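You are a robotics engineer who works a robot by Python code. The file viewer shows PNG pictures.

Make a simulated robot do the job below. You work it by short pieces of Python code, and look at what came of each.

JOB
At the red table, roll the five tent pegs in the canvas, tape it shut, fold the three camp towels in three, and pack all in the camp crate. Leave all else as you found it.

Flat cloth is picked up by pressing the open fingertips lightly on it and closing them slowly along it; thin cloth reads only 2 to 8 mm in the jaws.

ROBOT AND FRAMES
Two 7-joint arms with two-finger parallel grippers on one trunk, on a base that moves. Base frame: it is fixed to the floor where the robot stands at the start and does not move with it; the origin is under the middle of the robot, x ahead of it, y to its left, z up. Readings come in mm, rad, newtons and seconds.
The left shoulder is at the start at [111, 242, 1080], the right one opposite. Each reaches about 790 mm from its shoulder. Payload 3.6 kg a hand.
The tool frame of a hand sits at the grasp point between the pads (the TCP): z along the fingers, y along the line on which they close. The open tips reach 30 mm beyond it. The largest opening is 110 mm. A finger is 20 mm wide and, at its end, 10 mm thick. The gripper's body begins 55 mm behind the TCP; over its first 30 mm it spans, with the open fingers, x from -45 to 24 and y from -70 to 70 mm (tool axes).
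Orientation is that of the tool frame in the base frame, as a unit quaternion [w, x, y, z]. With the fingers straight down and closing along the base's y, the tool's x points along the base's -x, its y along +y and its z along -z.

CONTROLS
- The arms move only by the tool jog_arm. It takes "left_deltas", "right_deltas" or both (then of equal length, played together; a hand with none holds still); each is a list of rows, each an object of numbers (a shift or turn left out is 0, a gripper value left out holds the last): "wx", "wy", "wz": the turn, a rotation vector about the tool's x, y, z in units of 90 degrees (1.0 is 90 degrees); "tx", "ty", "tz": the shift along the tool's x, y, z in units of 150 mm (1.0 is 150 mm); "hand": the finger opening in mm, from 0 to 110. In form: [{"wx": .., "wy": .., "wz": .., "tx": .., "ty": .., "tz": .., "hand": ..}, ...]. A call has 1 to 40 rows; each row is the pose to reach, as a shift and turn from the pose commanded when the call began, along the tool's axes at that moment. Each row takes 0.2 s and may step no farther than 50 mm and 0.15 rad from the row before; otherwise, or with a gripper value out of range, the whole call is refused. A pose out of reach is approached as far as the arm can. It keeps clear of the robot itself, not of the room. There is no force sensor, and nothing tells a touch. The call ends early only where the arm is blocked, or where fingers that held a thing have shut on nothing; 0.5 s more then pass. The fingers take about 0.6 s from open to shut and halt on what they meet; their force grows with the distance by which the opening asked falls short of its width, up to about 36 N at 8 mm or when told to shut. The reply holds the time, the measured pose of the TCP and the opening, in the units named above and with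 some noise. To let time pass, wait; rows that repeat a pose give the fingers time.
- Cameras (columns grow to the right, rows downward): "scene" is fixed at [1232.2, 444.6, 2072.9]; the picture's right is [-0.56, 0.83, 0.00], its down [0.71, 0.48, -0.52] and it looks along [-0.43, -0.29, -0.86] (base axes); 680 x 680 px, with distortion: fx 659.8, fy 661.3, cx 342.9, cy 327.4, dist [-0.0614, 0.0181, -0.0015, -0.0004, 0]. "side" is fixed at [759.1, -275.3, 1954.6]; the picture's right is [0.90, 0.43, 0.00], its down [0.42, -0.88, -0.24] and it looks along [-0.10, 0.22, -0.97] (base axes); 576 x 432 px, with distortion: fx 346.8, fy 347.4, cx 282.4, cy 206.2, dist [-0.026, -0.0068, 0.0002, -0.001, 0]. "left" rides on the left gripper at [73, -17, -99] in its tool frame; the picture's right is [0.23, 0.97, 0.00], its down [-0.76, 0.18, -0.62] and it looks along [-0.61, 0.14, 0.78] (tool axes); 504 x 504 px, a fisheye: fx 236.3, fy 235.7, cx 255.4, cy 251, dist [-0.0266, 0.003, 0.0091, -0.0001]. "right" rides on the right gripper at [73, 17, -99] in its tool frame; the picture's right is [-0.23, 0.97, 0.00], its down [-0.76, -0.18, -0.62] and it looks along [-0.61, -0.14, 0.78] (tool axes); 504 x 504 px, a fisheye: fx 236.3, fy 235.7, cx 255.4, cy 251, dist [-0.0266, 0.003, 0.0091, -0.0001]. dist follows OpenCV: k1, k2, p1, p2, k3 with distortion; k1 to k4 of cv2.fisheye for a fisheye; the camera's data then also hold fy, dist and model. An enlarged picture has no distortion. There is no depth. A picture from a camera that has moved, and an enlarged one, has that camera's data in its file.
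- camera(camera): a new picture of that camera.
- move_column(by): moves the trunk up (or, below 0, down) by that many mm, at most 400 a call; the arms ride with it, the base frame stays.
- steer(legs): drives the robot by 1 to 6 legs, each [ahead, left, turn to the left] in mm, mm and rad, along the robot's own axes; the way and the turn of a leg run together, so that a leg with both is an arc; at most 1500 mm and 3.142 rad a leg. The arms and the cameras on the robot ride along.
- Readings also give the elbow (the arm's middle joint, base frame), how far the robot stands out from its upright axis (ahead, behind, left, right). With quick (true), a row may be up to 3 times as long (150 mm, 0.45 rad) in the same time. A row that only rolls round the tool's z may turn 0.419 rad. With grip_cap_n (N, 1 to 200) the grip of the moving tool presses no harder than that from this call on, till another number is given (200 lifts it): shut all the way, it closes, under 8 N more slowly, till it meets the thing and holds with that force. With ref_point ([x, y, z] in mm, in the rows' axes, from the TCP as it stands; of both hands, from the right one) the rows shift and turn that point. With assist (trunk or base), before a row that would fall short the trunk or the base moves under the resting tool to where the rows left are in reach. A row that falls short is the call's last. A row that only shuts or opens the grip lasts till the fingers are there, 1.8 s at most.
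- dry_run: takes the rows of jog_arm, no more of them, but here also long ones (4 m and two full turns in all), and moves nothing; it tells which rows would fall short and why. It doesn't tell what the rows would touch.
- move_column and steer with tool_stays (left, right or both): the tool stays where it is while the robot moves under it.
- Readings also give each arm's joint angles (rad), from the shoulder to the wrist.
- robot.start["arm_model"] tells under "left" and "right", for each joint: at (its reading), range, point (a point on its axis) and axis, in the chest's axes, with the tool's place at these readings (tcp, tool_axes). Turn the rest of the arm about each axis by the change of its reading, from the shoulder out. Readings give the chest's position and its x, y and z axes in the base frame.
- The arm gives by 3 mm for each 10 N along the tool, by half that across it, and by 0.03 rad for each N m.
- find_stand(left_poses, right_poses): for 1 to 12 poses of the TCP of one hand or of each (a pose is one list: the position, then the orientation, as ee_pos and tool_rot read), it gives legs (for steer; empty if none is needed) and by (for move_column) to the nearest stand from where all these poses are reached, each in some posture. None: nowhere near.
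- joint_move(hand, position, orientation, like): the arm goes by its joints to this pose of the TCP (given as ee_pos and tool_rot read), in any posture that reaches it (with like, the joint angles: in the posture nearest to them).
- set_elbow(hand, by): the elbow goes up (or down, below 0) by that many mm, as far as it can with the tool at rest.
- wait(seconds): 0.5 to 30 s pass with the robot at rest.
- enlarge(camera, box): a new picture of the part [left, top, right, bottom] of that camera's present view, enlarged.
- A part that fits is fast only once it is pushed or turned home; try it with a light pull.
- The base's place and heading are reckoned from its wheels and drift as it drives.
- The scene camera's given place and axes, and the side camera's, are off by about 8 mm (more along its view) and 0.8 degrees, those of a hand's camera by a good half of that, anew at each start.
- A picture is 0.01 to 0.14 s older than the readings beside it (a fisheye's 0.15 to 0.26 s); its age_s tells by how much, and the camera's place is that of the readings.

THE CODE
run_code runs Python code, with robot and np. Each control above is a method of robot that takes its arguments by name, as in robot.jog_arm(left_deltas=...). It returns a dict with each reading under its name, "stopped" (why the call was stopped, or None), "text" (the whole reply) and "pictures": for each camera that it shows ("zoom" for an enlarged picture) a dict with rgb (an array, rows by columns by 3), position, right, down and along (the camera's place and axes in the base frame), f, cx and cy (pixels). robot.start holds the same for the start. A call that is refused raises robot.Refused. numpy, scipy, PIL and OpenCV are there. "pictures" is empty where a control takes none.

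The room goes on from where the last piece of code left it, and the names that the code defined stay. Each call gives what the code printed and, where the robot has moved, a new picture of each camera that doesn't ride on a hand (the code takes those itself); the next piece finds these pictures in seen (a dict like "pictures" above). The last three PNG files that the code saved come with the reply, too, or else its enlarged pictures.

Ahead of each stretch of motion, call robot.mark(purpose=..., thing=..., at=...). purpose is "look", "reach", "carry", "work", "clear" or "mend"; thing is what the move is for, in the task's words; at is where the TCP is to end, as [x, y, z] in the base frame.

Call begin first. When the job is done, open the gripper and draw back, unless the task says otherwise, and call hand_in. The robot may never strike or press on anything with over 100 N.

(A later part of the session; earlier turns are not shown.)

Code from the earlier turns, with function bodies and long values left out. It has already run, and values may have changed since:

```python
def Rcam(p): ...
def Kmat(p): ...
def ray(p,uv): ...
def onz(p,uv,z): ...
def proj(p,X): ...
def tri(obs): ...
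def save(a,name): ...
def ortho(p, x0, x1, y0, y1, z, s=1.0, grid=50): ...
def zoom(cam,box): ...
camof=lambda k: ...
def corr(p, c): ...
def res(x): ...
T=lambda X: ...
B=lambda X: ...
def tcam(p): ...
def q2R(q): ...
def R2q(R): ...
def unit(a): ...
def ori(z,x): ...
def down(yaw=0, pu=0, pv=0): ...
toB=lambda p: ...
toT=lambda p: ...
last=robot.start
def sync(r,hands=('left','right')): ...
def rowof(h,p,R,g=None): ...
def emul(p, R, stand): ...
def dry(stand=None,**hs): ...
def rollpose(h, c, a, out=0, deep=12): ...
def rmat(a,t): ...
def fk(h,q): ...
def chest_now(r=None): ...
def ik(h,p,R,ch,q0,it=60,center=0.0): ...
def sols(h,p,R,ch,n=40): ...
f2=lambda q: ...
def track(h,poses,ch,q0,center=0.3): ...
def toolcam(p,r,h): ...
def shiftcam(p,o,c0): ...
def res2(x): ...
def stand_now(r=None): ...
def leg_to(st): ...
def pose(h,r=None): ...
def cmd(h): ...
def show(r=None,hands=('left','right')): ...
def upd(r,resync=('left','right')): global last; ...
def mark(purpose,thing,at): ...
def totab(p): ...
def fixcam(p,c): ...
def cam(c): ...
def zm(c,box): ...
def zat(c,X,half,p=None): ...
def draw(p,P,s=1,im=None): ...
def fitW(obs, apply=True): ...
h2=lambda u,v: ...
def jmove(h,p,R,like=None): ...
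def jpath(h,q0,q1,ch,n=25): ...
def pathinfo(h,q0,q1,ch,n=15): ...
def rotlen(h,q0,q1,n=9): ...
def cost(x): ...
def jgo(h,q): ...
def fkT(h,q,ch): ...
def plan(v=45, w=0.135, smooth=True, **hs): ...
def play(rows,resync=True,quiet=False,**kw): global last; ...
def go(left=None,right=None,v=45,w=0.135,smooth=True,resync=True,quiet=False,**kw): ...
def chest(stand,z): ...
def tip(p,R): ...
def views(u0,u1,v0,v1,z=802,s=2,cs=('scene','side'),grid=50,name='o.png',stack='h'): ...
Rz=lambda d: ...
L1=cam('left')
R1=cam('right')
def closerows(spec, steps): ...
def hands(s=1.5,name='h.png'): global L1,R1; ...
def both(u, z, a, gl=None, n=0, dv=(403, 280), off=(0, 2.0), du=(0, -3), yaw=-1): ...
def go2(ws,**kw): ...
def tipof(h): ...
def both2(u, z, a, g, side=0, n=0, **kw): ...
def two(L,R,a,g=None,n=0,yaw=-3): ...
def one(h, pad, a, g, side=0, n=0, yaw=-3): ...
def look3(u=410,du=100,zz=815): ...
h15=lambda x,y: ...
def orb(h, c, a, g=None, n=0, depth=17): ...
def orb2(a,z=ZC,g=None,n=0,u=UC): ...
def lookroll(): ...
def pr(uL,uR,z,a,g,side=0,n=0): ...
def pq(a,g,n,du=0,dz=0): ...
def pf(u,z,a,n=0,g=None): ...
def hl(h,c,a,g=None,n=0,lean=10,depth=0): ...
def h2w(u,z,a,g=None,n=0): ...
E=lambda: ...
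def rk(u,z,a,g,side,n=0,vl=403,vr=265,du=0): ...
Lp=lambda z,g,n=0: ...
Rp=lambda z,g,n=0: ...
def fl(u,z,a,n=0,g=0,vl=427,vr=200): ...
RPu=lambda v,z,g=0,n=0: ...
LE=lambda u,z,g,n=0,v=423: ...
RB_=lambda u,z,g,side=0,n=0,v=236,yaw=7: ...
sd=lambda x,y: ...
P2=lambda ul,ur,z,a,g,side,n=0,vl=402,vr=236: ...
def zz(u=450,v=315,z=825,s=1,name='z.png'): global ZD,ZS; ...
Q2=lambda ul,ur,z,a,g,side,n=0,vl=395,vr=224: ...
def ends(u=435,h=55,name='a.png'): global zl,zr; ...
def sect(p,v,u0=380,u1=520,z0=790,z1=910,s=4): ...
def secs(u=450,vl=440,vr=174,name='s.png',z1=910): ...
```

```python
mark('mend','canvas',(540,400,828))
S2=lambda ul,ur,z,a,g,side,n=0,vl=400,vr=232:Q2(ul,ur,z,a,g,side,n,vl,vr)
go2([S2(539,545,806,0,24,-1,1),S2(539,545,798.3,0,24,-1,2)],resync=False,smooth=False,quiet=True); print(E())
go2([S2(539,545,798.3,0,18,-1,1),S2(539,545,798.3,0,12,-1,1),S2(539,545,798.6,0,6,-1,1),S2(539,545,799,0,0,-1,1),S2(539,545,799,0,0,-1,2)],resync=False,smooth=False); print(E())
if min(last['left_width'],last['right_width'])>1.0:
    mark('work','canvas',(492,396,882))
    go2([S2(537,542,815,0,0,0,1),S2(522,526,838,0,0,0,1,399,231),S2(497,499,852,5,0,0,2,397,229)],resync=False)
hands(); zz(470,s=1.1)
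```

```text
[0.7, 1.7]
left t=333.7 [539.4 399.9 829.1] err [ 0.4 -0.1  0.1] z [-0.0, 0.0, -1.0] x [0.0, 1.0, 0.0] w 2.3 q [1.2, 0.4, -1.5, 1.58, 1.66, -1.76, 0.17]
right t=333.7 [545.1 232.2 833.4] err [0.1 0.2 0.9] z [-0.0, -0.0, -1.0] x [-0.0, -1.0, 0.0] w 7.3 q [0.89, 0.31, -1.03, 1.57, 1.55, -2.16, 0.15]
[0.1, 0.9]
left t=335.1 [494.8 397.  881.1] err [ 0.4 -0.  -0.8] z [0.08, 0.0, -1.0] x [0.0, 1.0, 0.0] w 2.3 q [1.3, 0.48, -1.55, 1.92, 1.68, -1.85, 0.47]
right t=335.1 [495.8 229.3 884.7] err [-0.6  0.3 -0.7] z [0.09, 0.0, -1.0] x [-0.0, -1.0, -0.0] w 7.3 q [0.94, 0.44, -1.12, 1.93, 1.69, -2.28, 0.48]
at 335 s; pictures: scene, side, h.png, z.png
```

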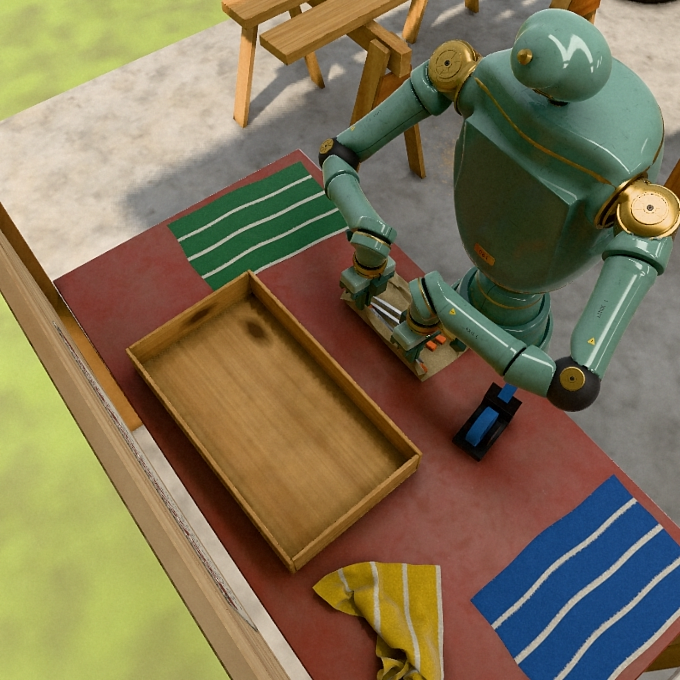

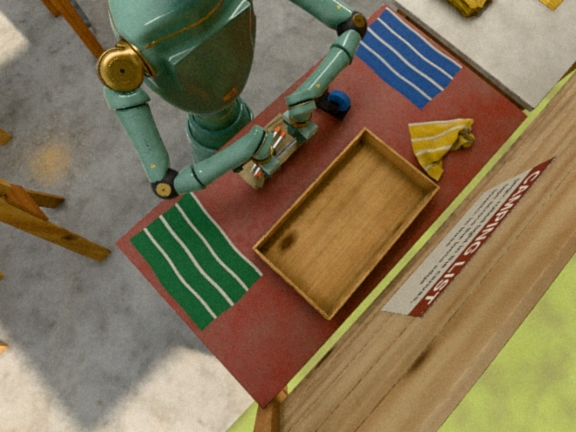

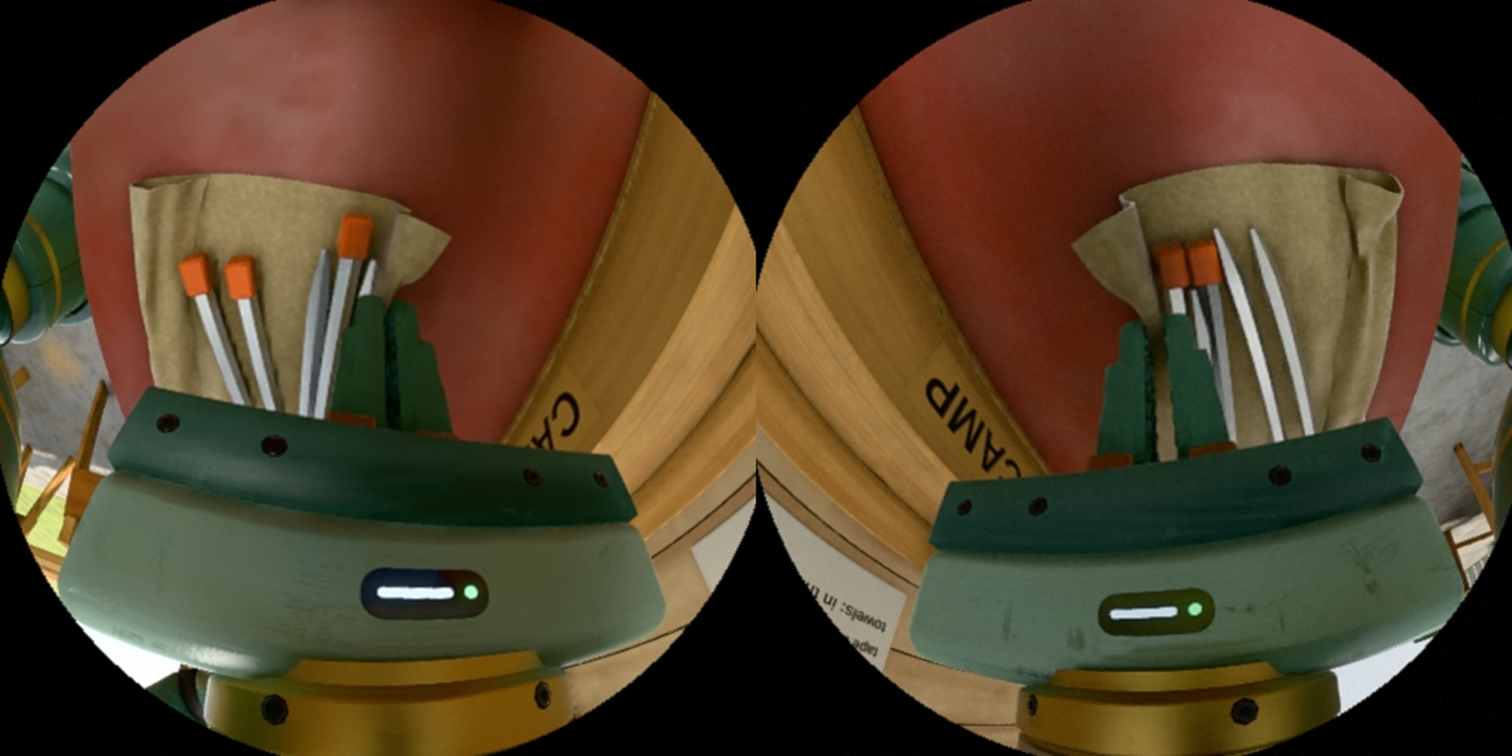

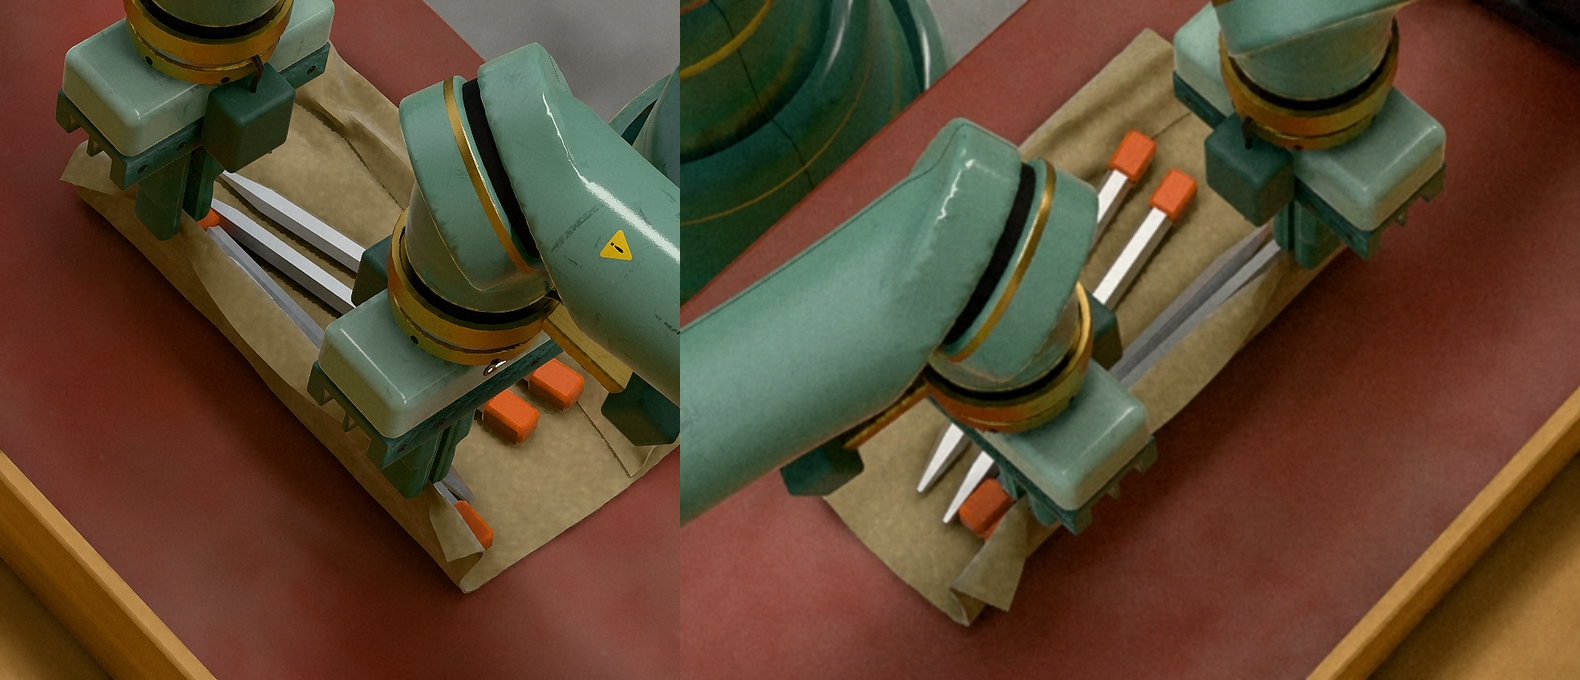

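```python
save(np.hstack([ortho(L1,340,520,330,470,808,4,10),ortho(R1,340,520,160,300,812,4,10)]),'c.png')
zl=zat('left',(420,400,808),80); zr=zat('right',(430,215,812),80)
save(np.hstack([zl['rgb'],zr['rgb']]),'a.png')
```

```text
at 335 s; pictures: c.png, a.png
```

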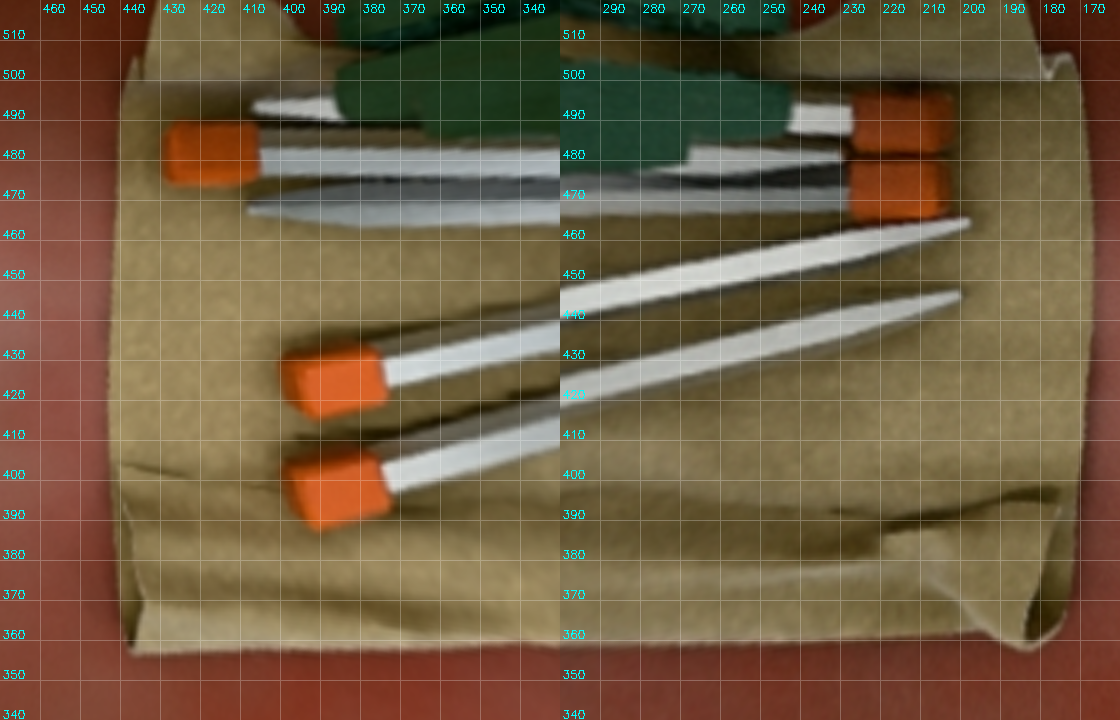

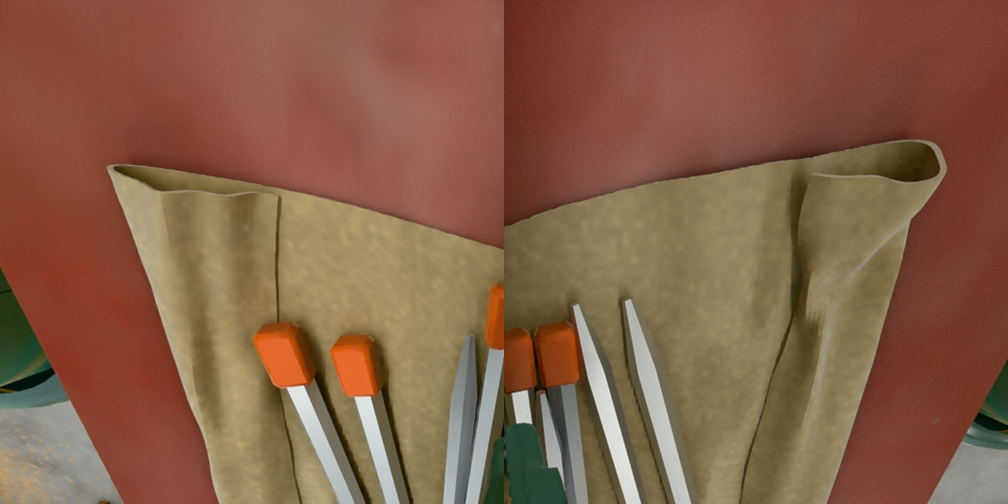

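```python
mark('work','canvas',(478,396,899))
go2([S2(489,491,861,5,0,0,2,397,229),S2(481,483,869,5,0,0,2,396,228)],resync=False)
hands(); zz(470,s=1.1)
save(np.hstack([ortho(L1,340,520,330,470,808,4,10),ortho(R1,340,520,160,300,812,4,10)]),'c.png')
```

```text
left t=336.5 [479.1 395.8 898.5] err [ 0.7 -0.2 -0.4] z [0.08, -0.0, -1.0] x [0.0, 1.0, -0.0] w 2.3 q [1.32, 0.49, -1.54, 2.0, 1.73, -1.9, 0.55]
right t=336.5 [479.8 227.9 901.9] err [-0.6 -0.1 -0.5] z [0.09, 0.0, -1.0] x [-0.0, -1.0, -0.0] w 7.3 q [0.98, 0.46, -1.14, 2.02, 1.78, -2.34, 0.59]
at 336 s; pictures: scene, side, h.png, z.png, c.png
```

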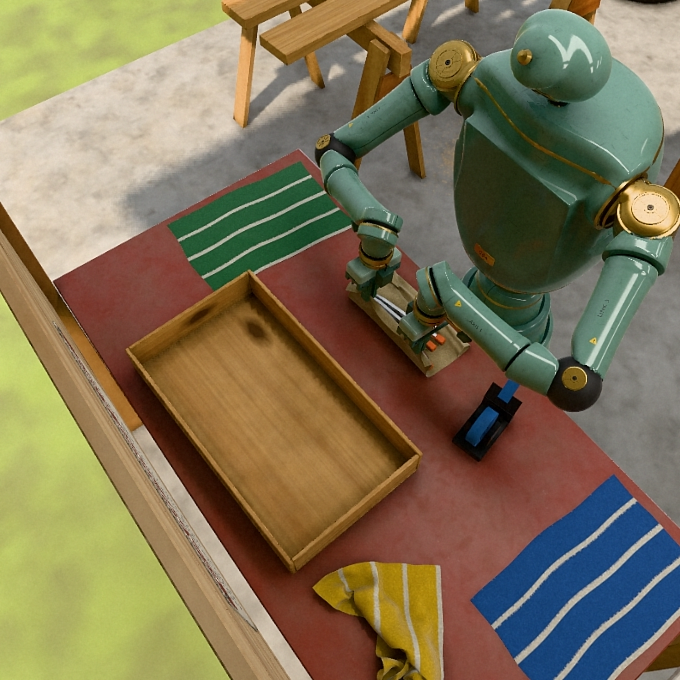

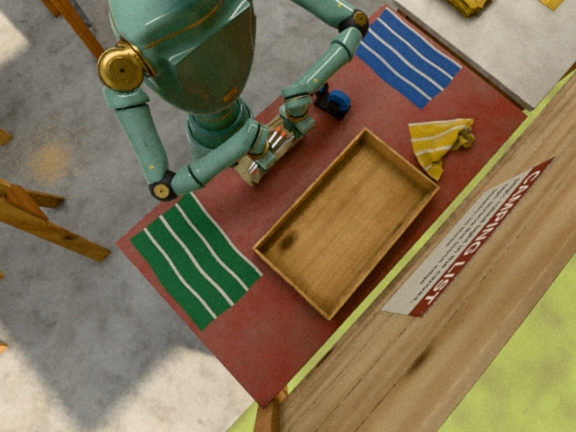

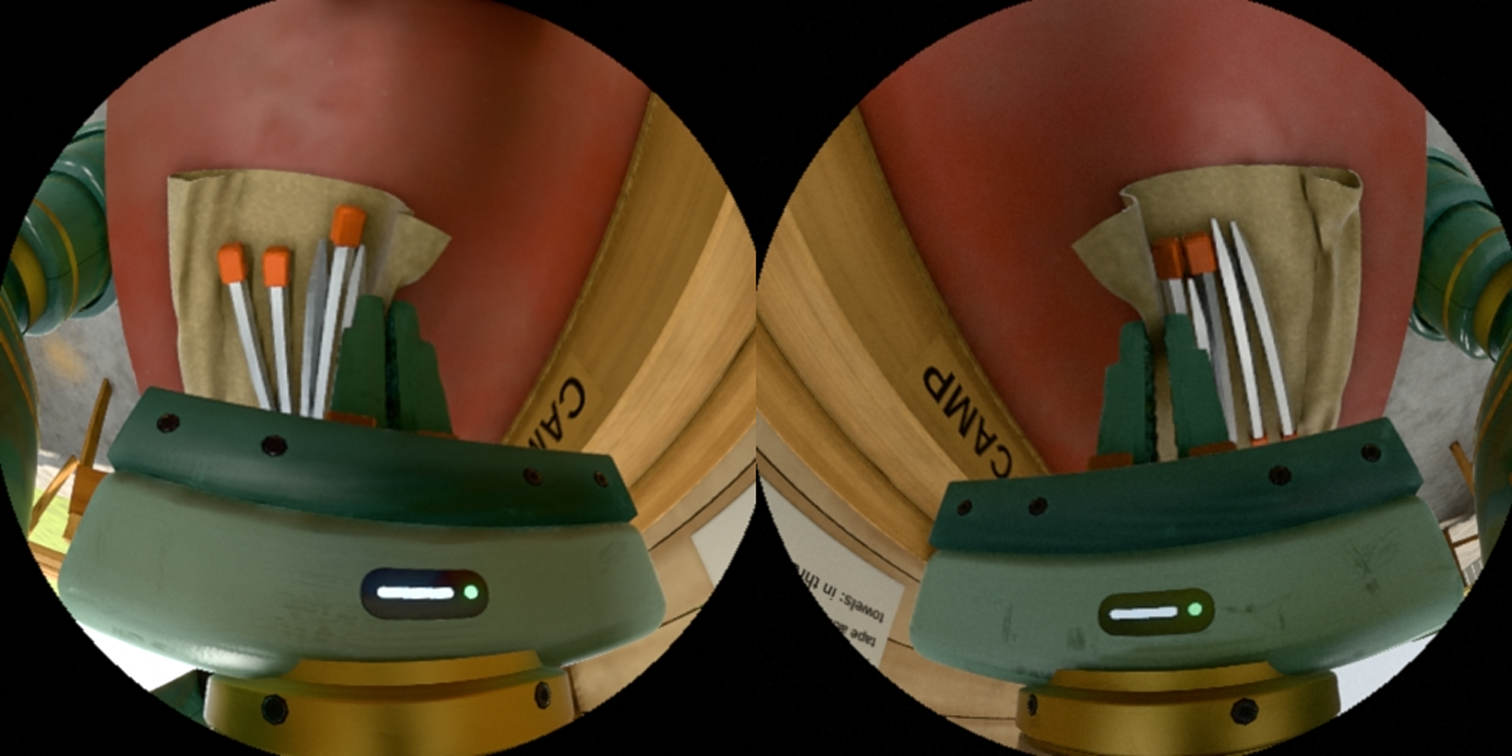

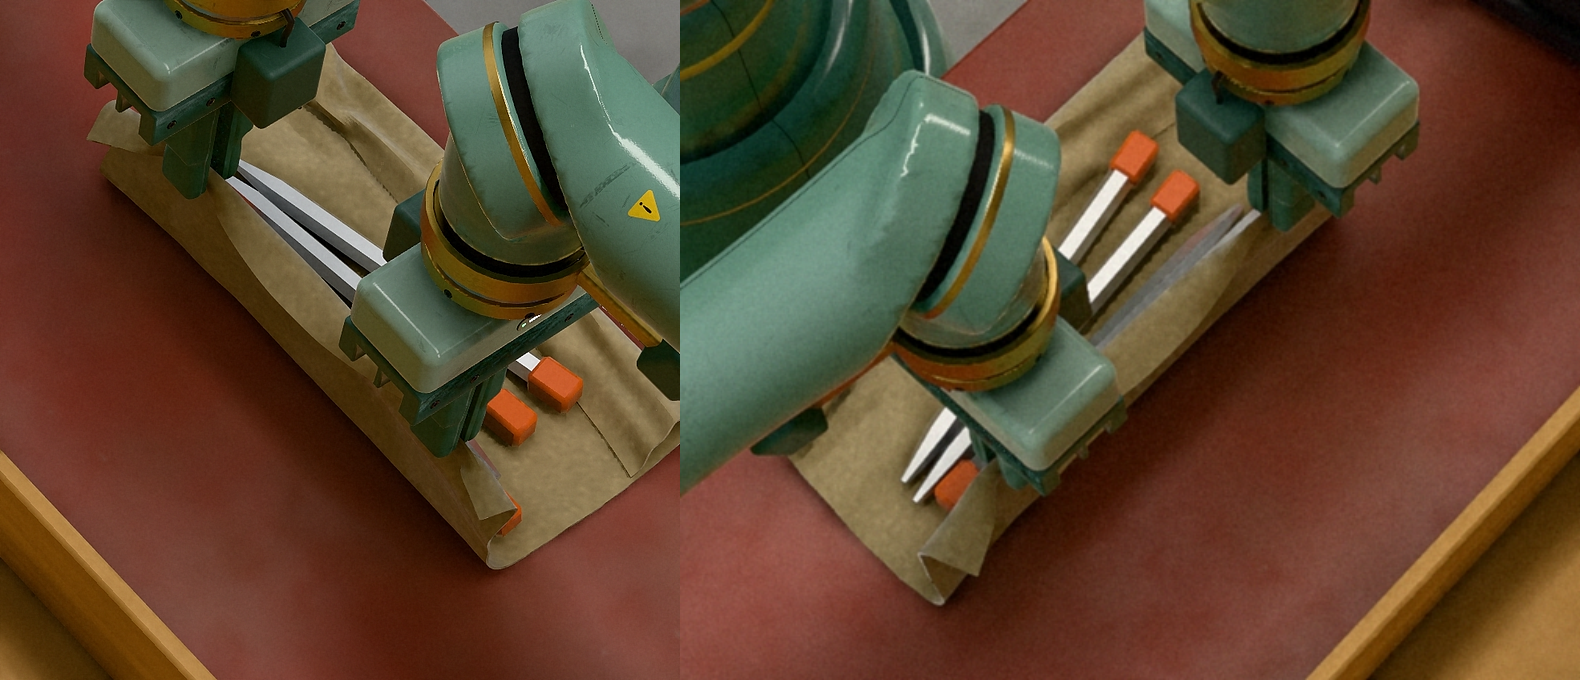

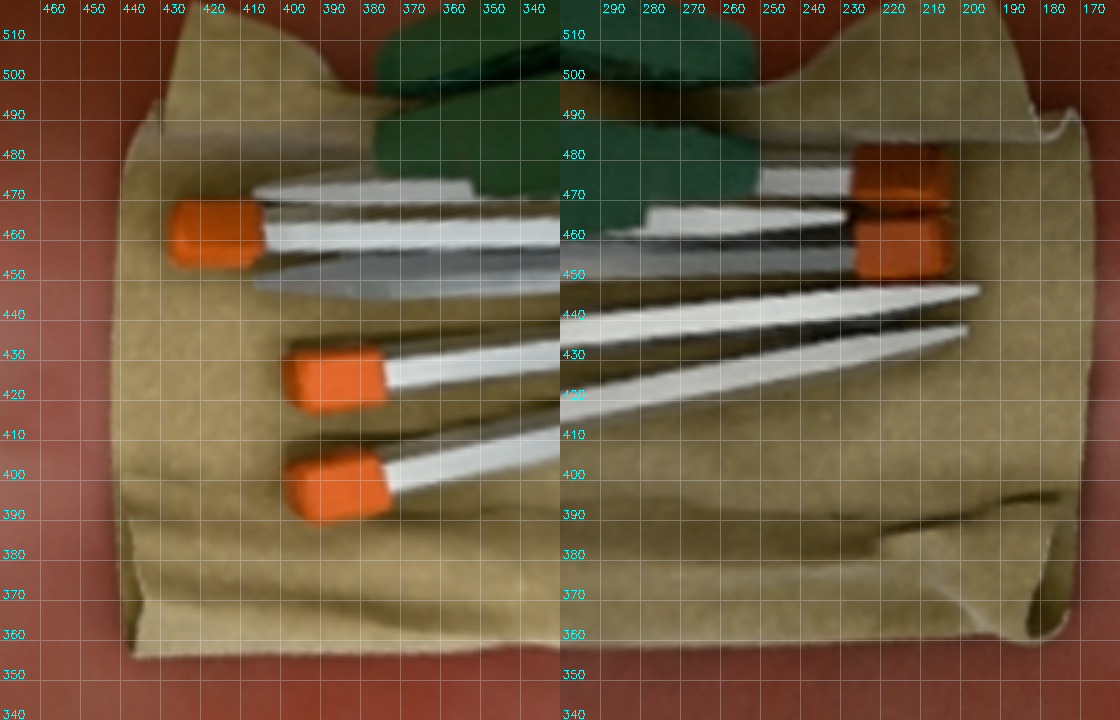

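```python
mark('work','canvas',(418,394,862))
go2([S2(470,469,881,5,0,0,3,395,226),S2(448,448,874,12,0,0,1,394,225),S2(432,432,854,18,0,0,1,393,224),S2(426,427,835,20,0,0,2,393,224)],resync=False)
hands(); zz(450,s=1.05); secs(450,z1=880)
```

```text
left t=338.5 [415.8 392.8 862.8] err [ 0.  -0.2 -0.4] z [0.34, -0.0, -0.94] x [0.0, 1.0, -0.0] w 2.3 q [1.21, 0.47, -1.75, 2.25, 1.31, -2.0, 0.92]
right t=338.5 [415.9 224.4 865.8] err [-0.8  0.4 -0.9] z [0.34, -0.0, -0.94] x [-0.0, -1.0, 0.0] w 6.9 q [0.77, 0.53, -1.3, 2.3, 1.28, -2.31, 0.7]
at 339 s; pictures: scene, side, h.png, z.png, s.png
```

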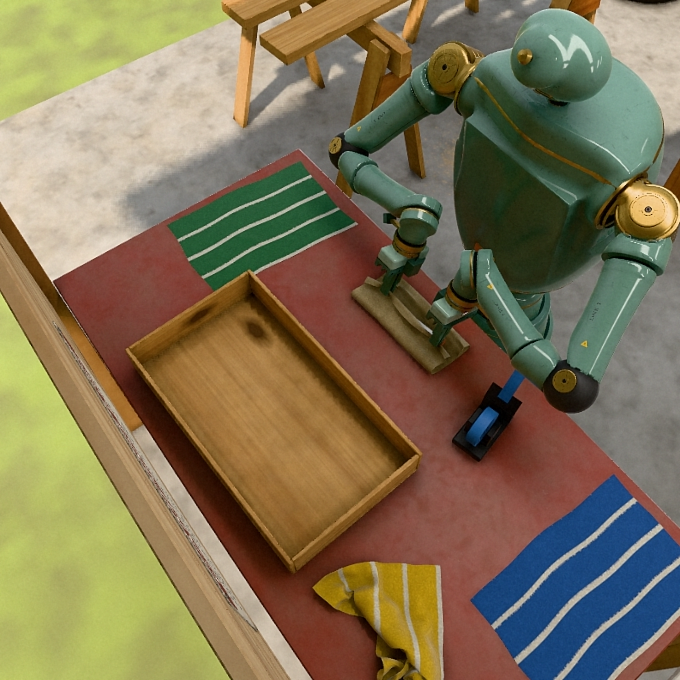

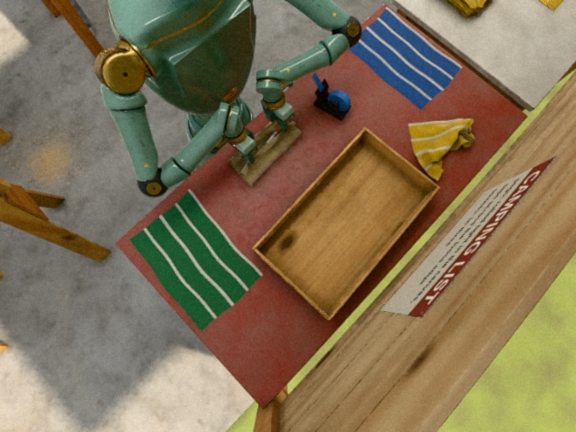

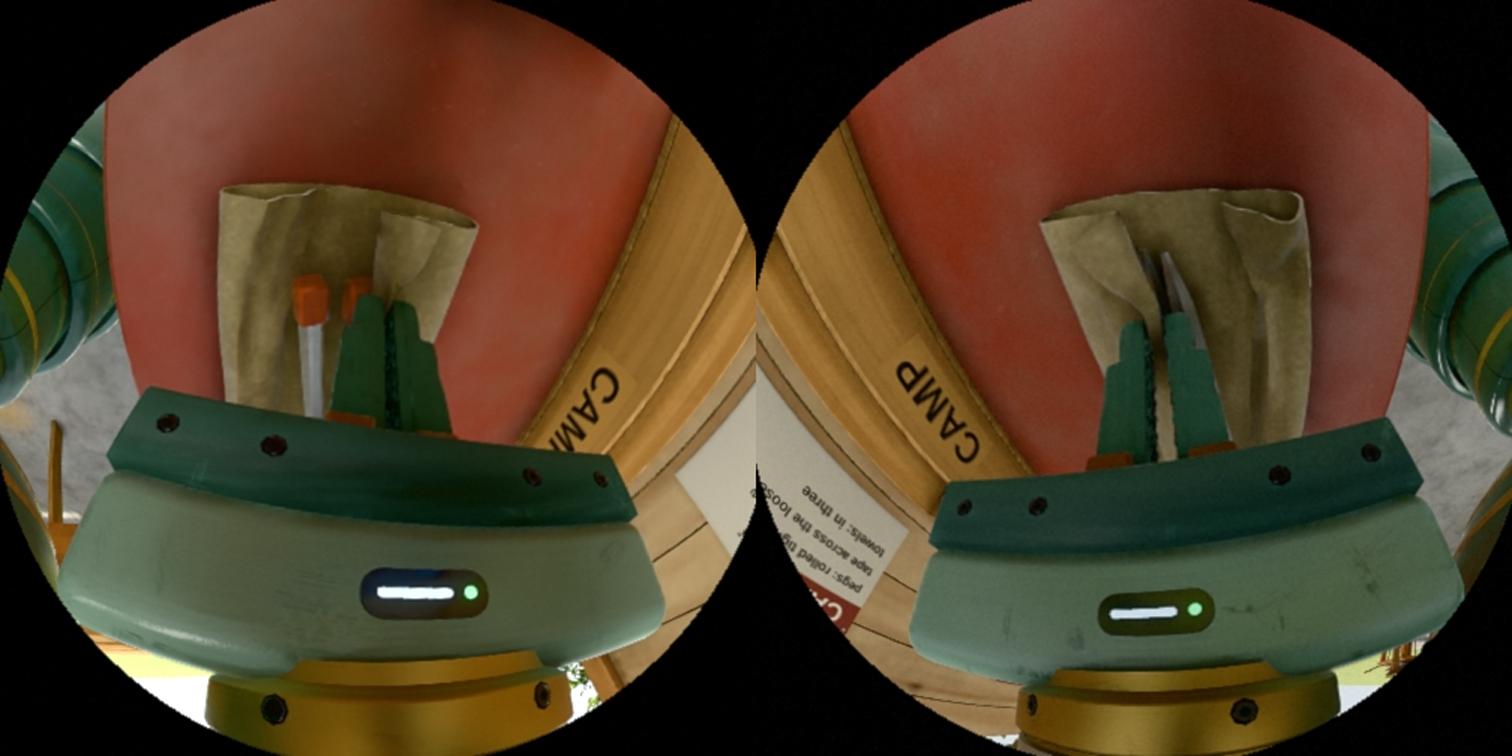

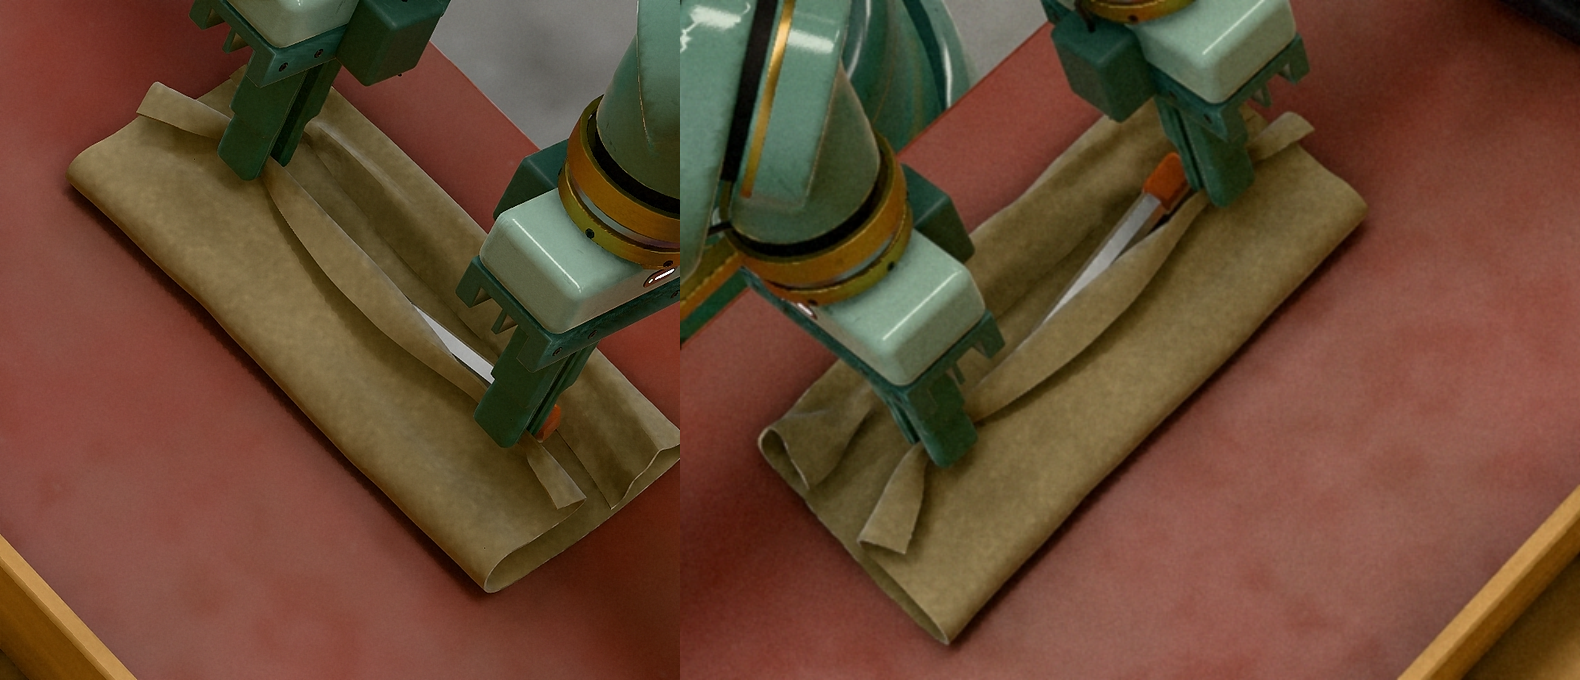

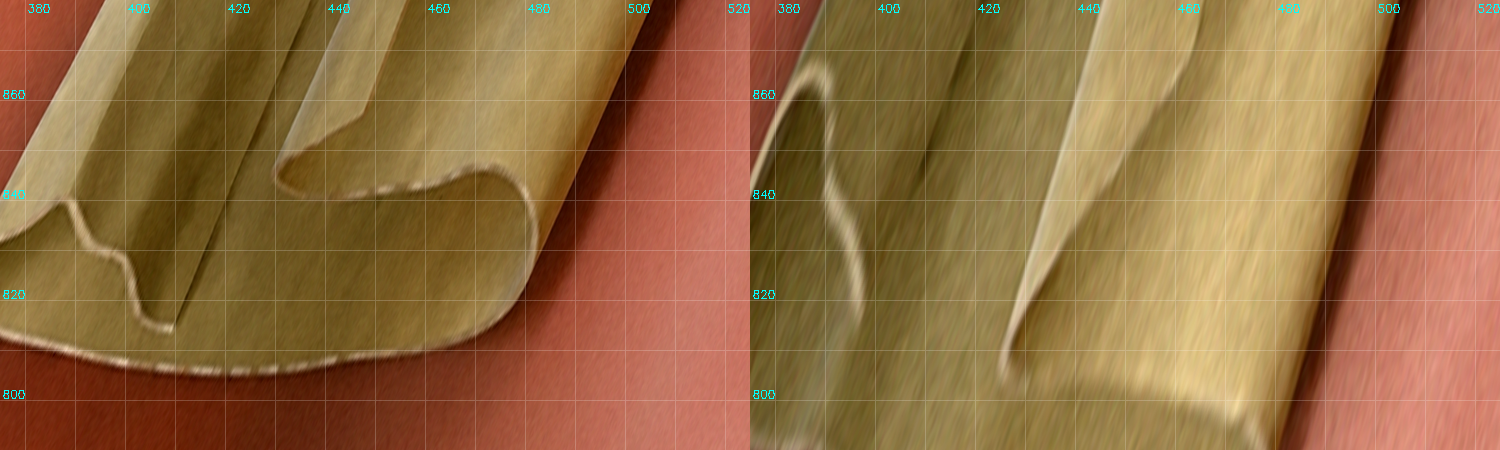

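```python
mark('work','canvas',(434,224,868))
go2([S2(445,443,838,20,0,0,2,393,224)],resync=False,quiet=True)
Lh=lambda u,v,z,a=0,g=0,n=0,side=0:one('left',(u,v,z),a,g,side,n,yaw=0)
Rh=lambda u,v,z,a=0,g=0,n=0,side=0:one('right',(u,v,z),a,g,side,n,yaw=0)
mark('work','canvas',(486,400,830))
go(left=[Lh(446,393,838.5,18,16,3,1),Lh(446,393,866,10,16,1,1)],resync=False,smooth=False,quiet=True)
go(left=[Lh(484,400,858,0,0,2),Lh(486,400,835,0,0,1)],resync=False)
zz(460,s=1.05); secs(450,z1=880)
save(np.hstack([ortho(cam('left'),400,520,340,470,815,5,10),ortho(cam('right'),400,520,160,290,818,5,10)]),'c.png')
```

```text
left t=342.2 [486.  400.7 864. ] err [-0.   0.7 -1. ] z [-0.0, -0.0, -1.0] x [-0.0, 1.0, -0.0] w 0.0 q [1.27, 0.48, -1.56, 1.87, 1.72, -1.82, 0.41]
at 342 s; pictures: scene, side, z.png, s.png, c.png
```

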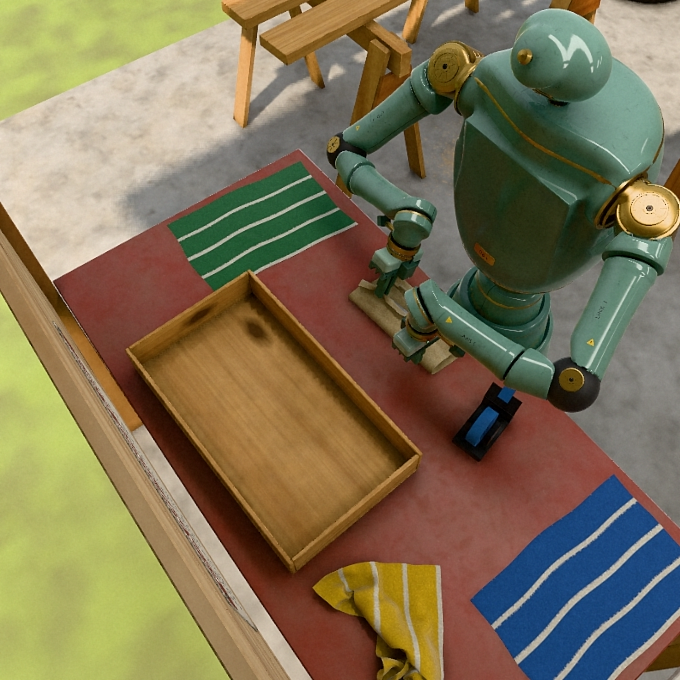

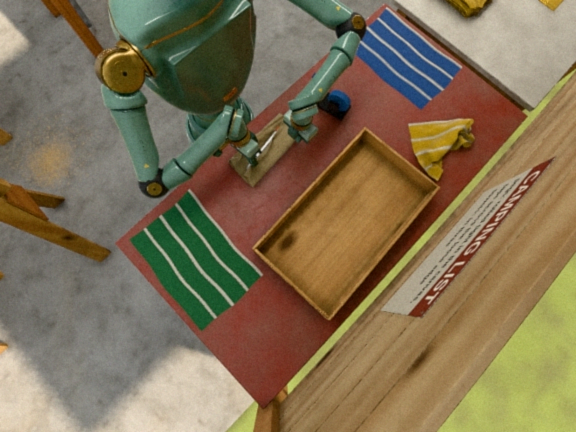

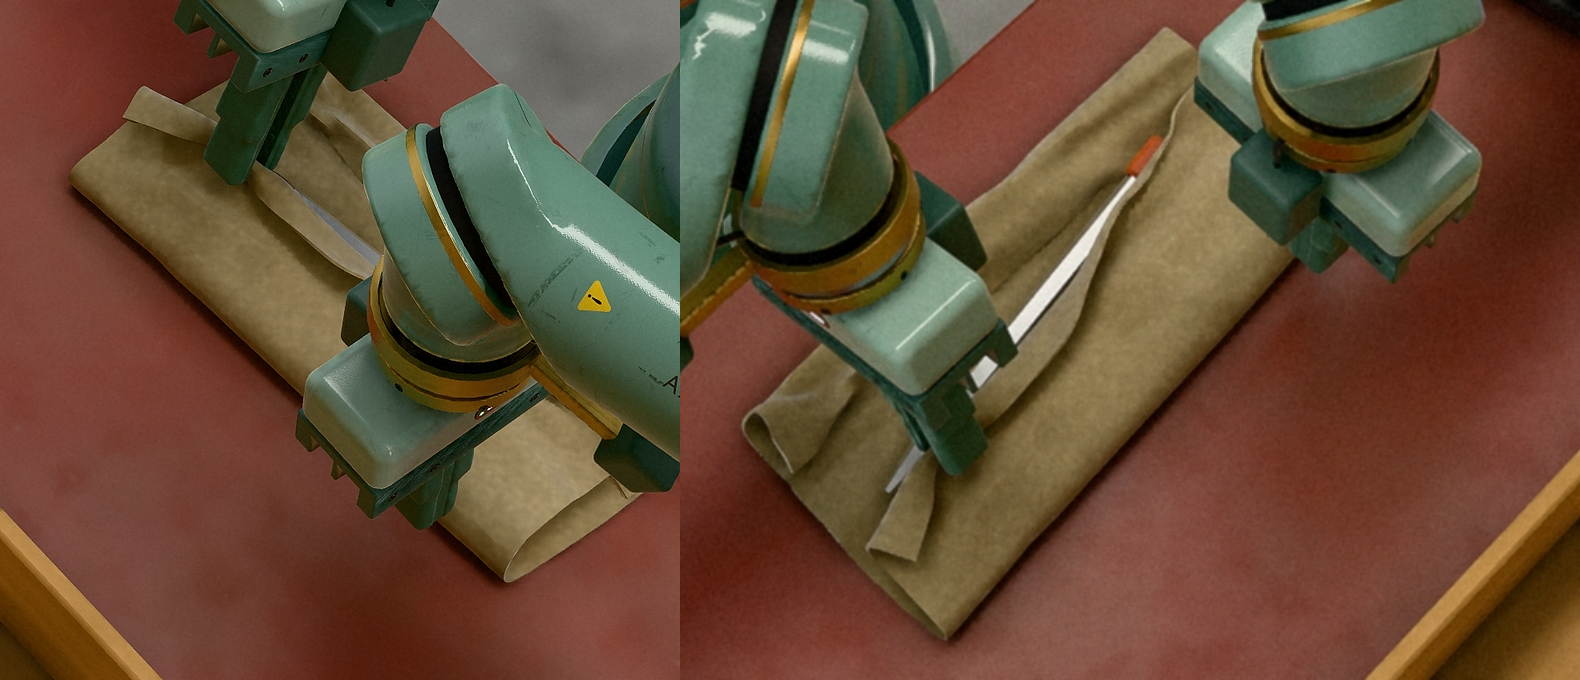

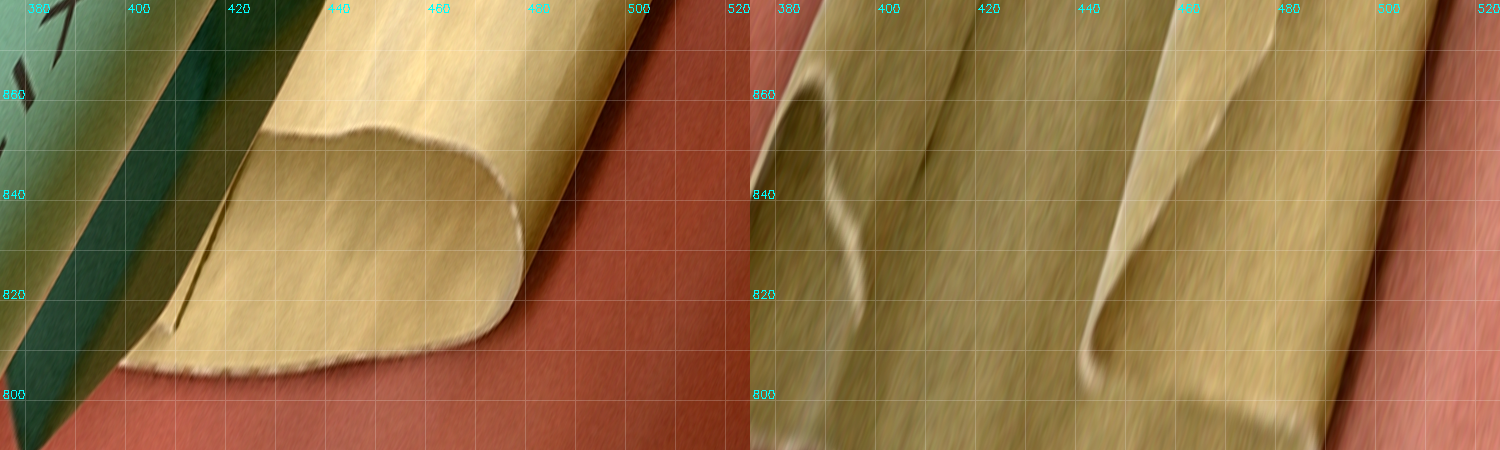

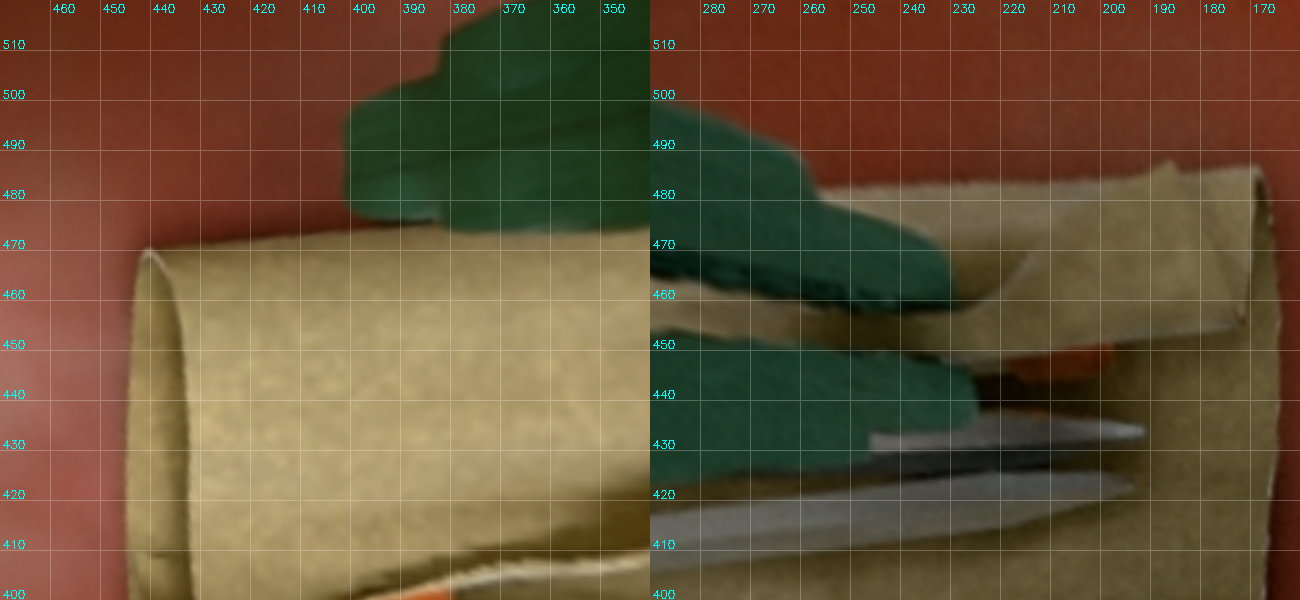

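```python
mark('clear','canvas',(386,222,860))
go(right=[Rh(424,224,837,20,0,2),Rh(427,224,838,18,20,3,1),Rh(418,224,858,10,20,1,1),Rh(398,222,850,0,20,1,1),Rh(397,222,836,0,20,1,1)],
   left=[Lh(482,400,862,0,0,2),Lh(430,394,866,0,20,3,1),Lh(385,390,860,-4,20,1,1),Lh(378,389,840,-8,20,1,1),Lh(378,389,822,-8,20,1,1)],resync=False,smooth=False)
zz(430,s=1.05); hands()
save(np.hstack([ortho(L1,340,500,340,470,808,5,10),ortho(R1,340,500,160,290,811,5,10)]),'c.png')
```

```text
left t=344.4 [372.3 389.1 852.8] err [ 0.   0.1 -0.3] z [-0.14, -0.0, -0.99] x [0.0, 1.0, -0.0] w 20.5 q [1.21, 0.48, -1.66, 2.11, 1.76, -1.84, 0.68]
right t=344.4 [386.6 222.2 865.6] err [-0.4  0.2 -0.4] z [-0.01, -0.0, -1.0] x [0.0, -1.0, 0.0] w 20.1 q [0.82, 0.53, -1.24, 2.22, 1.75, -2.35, 0.76]
at 344 s; pictures: scene, side, z.png, h.png, c.png
```

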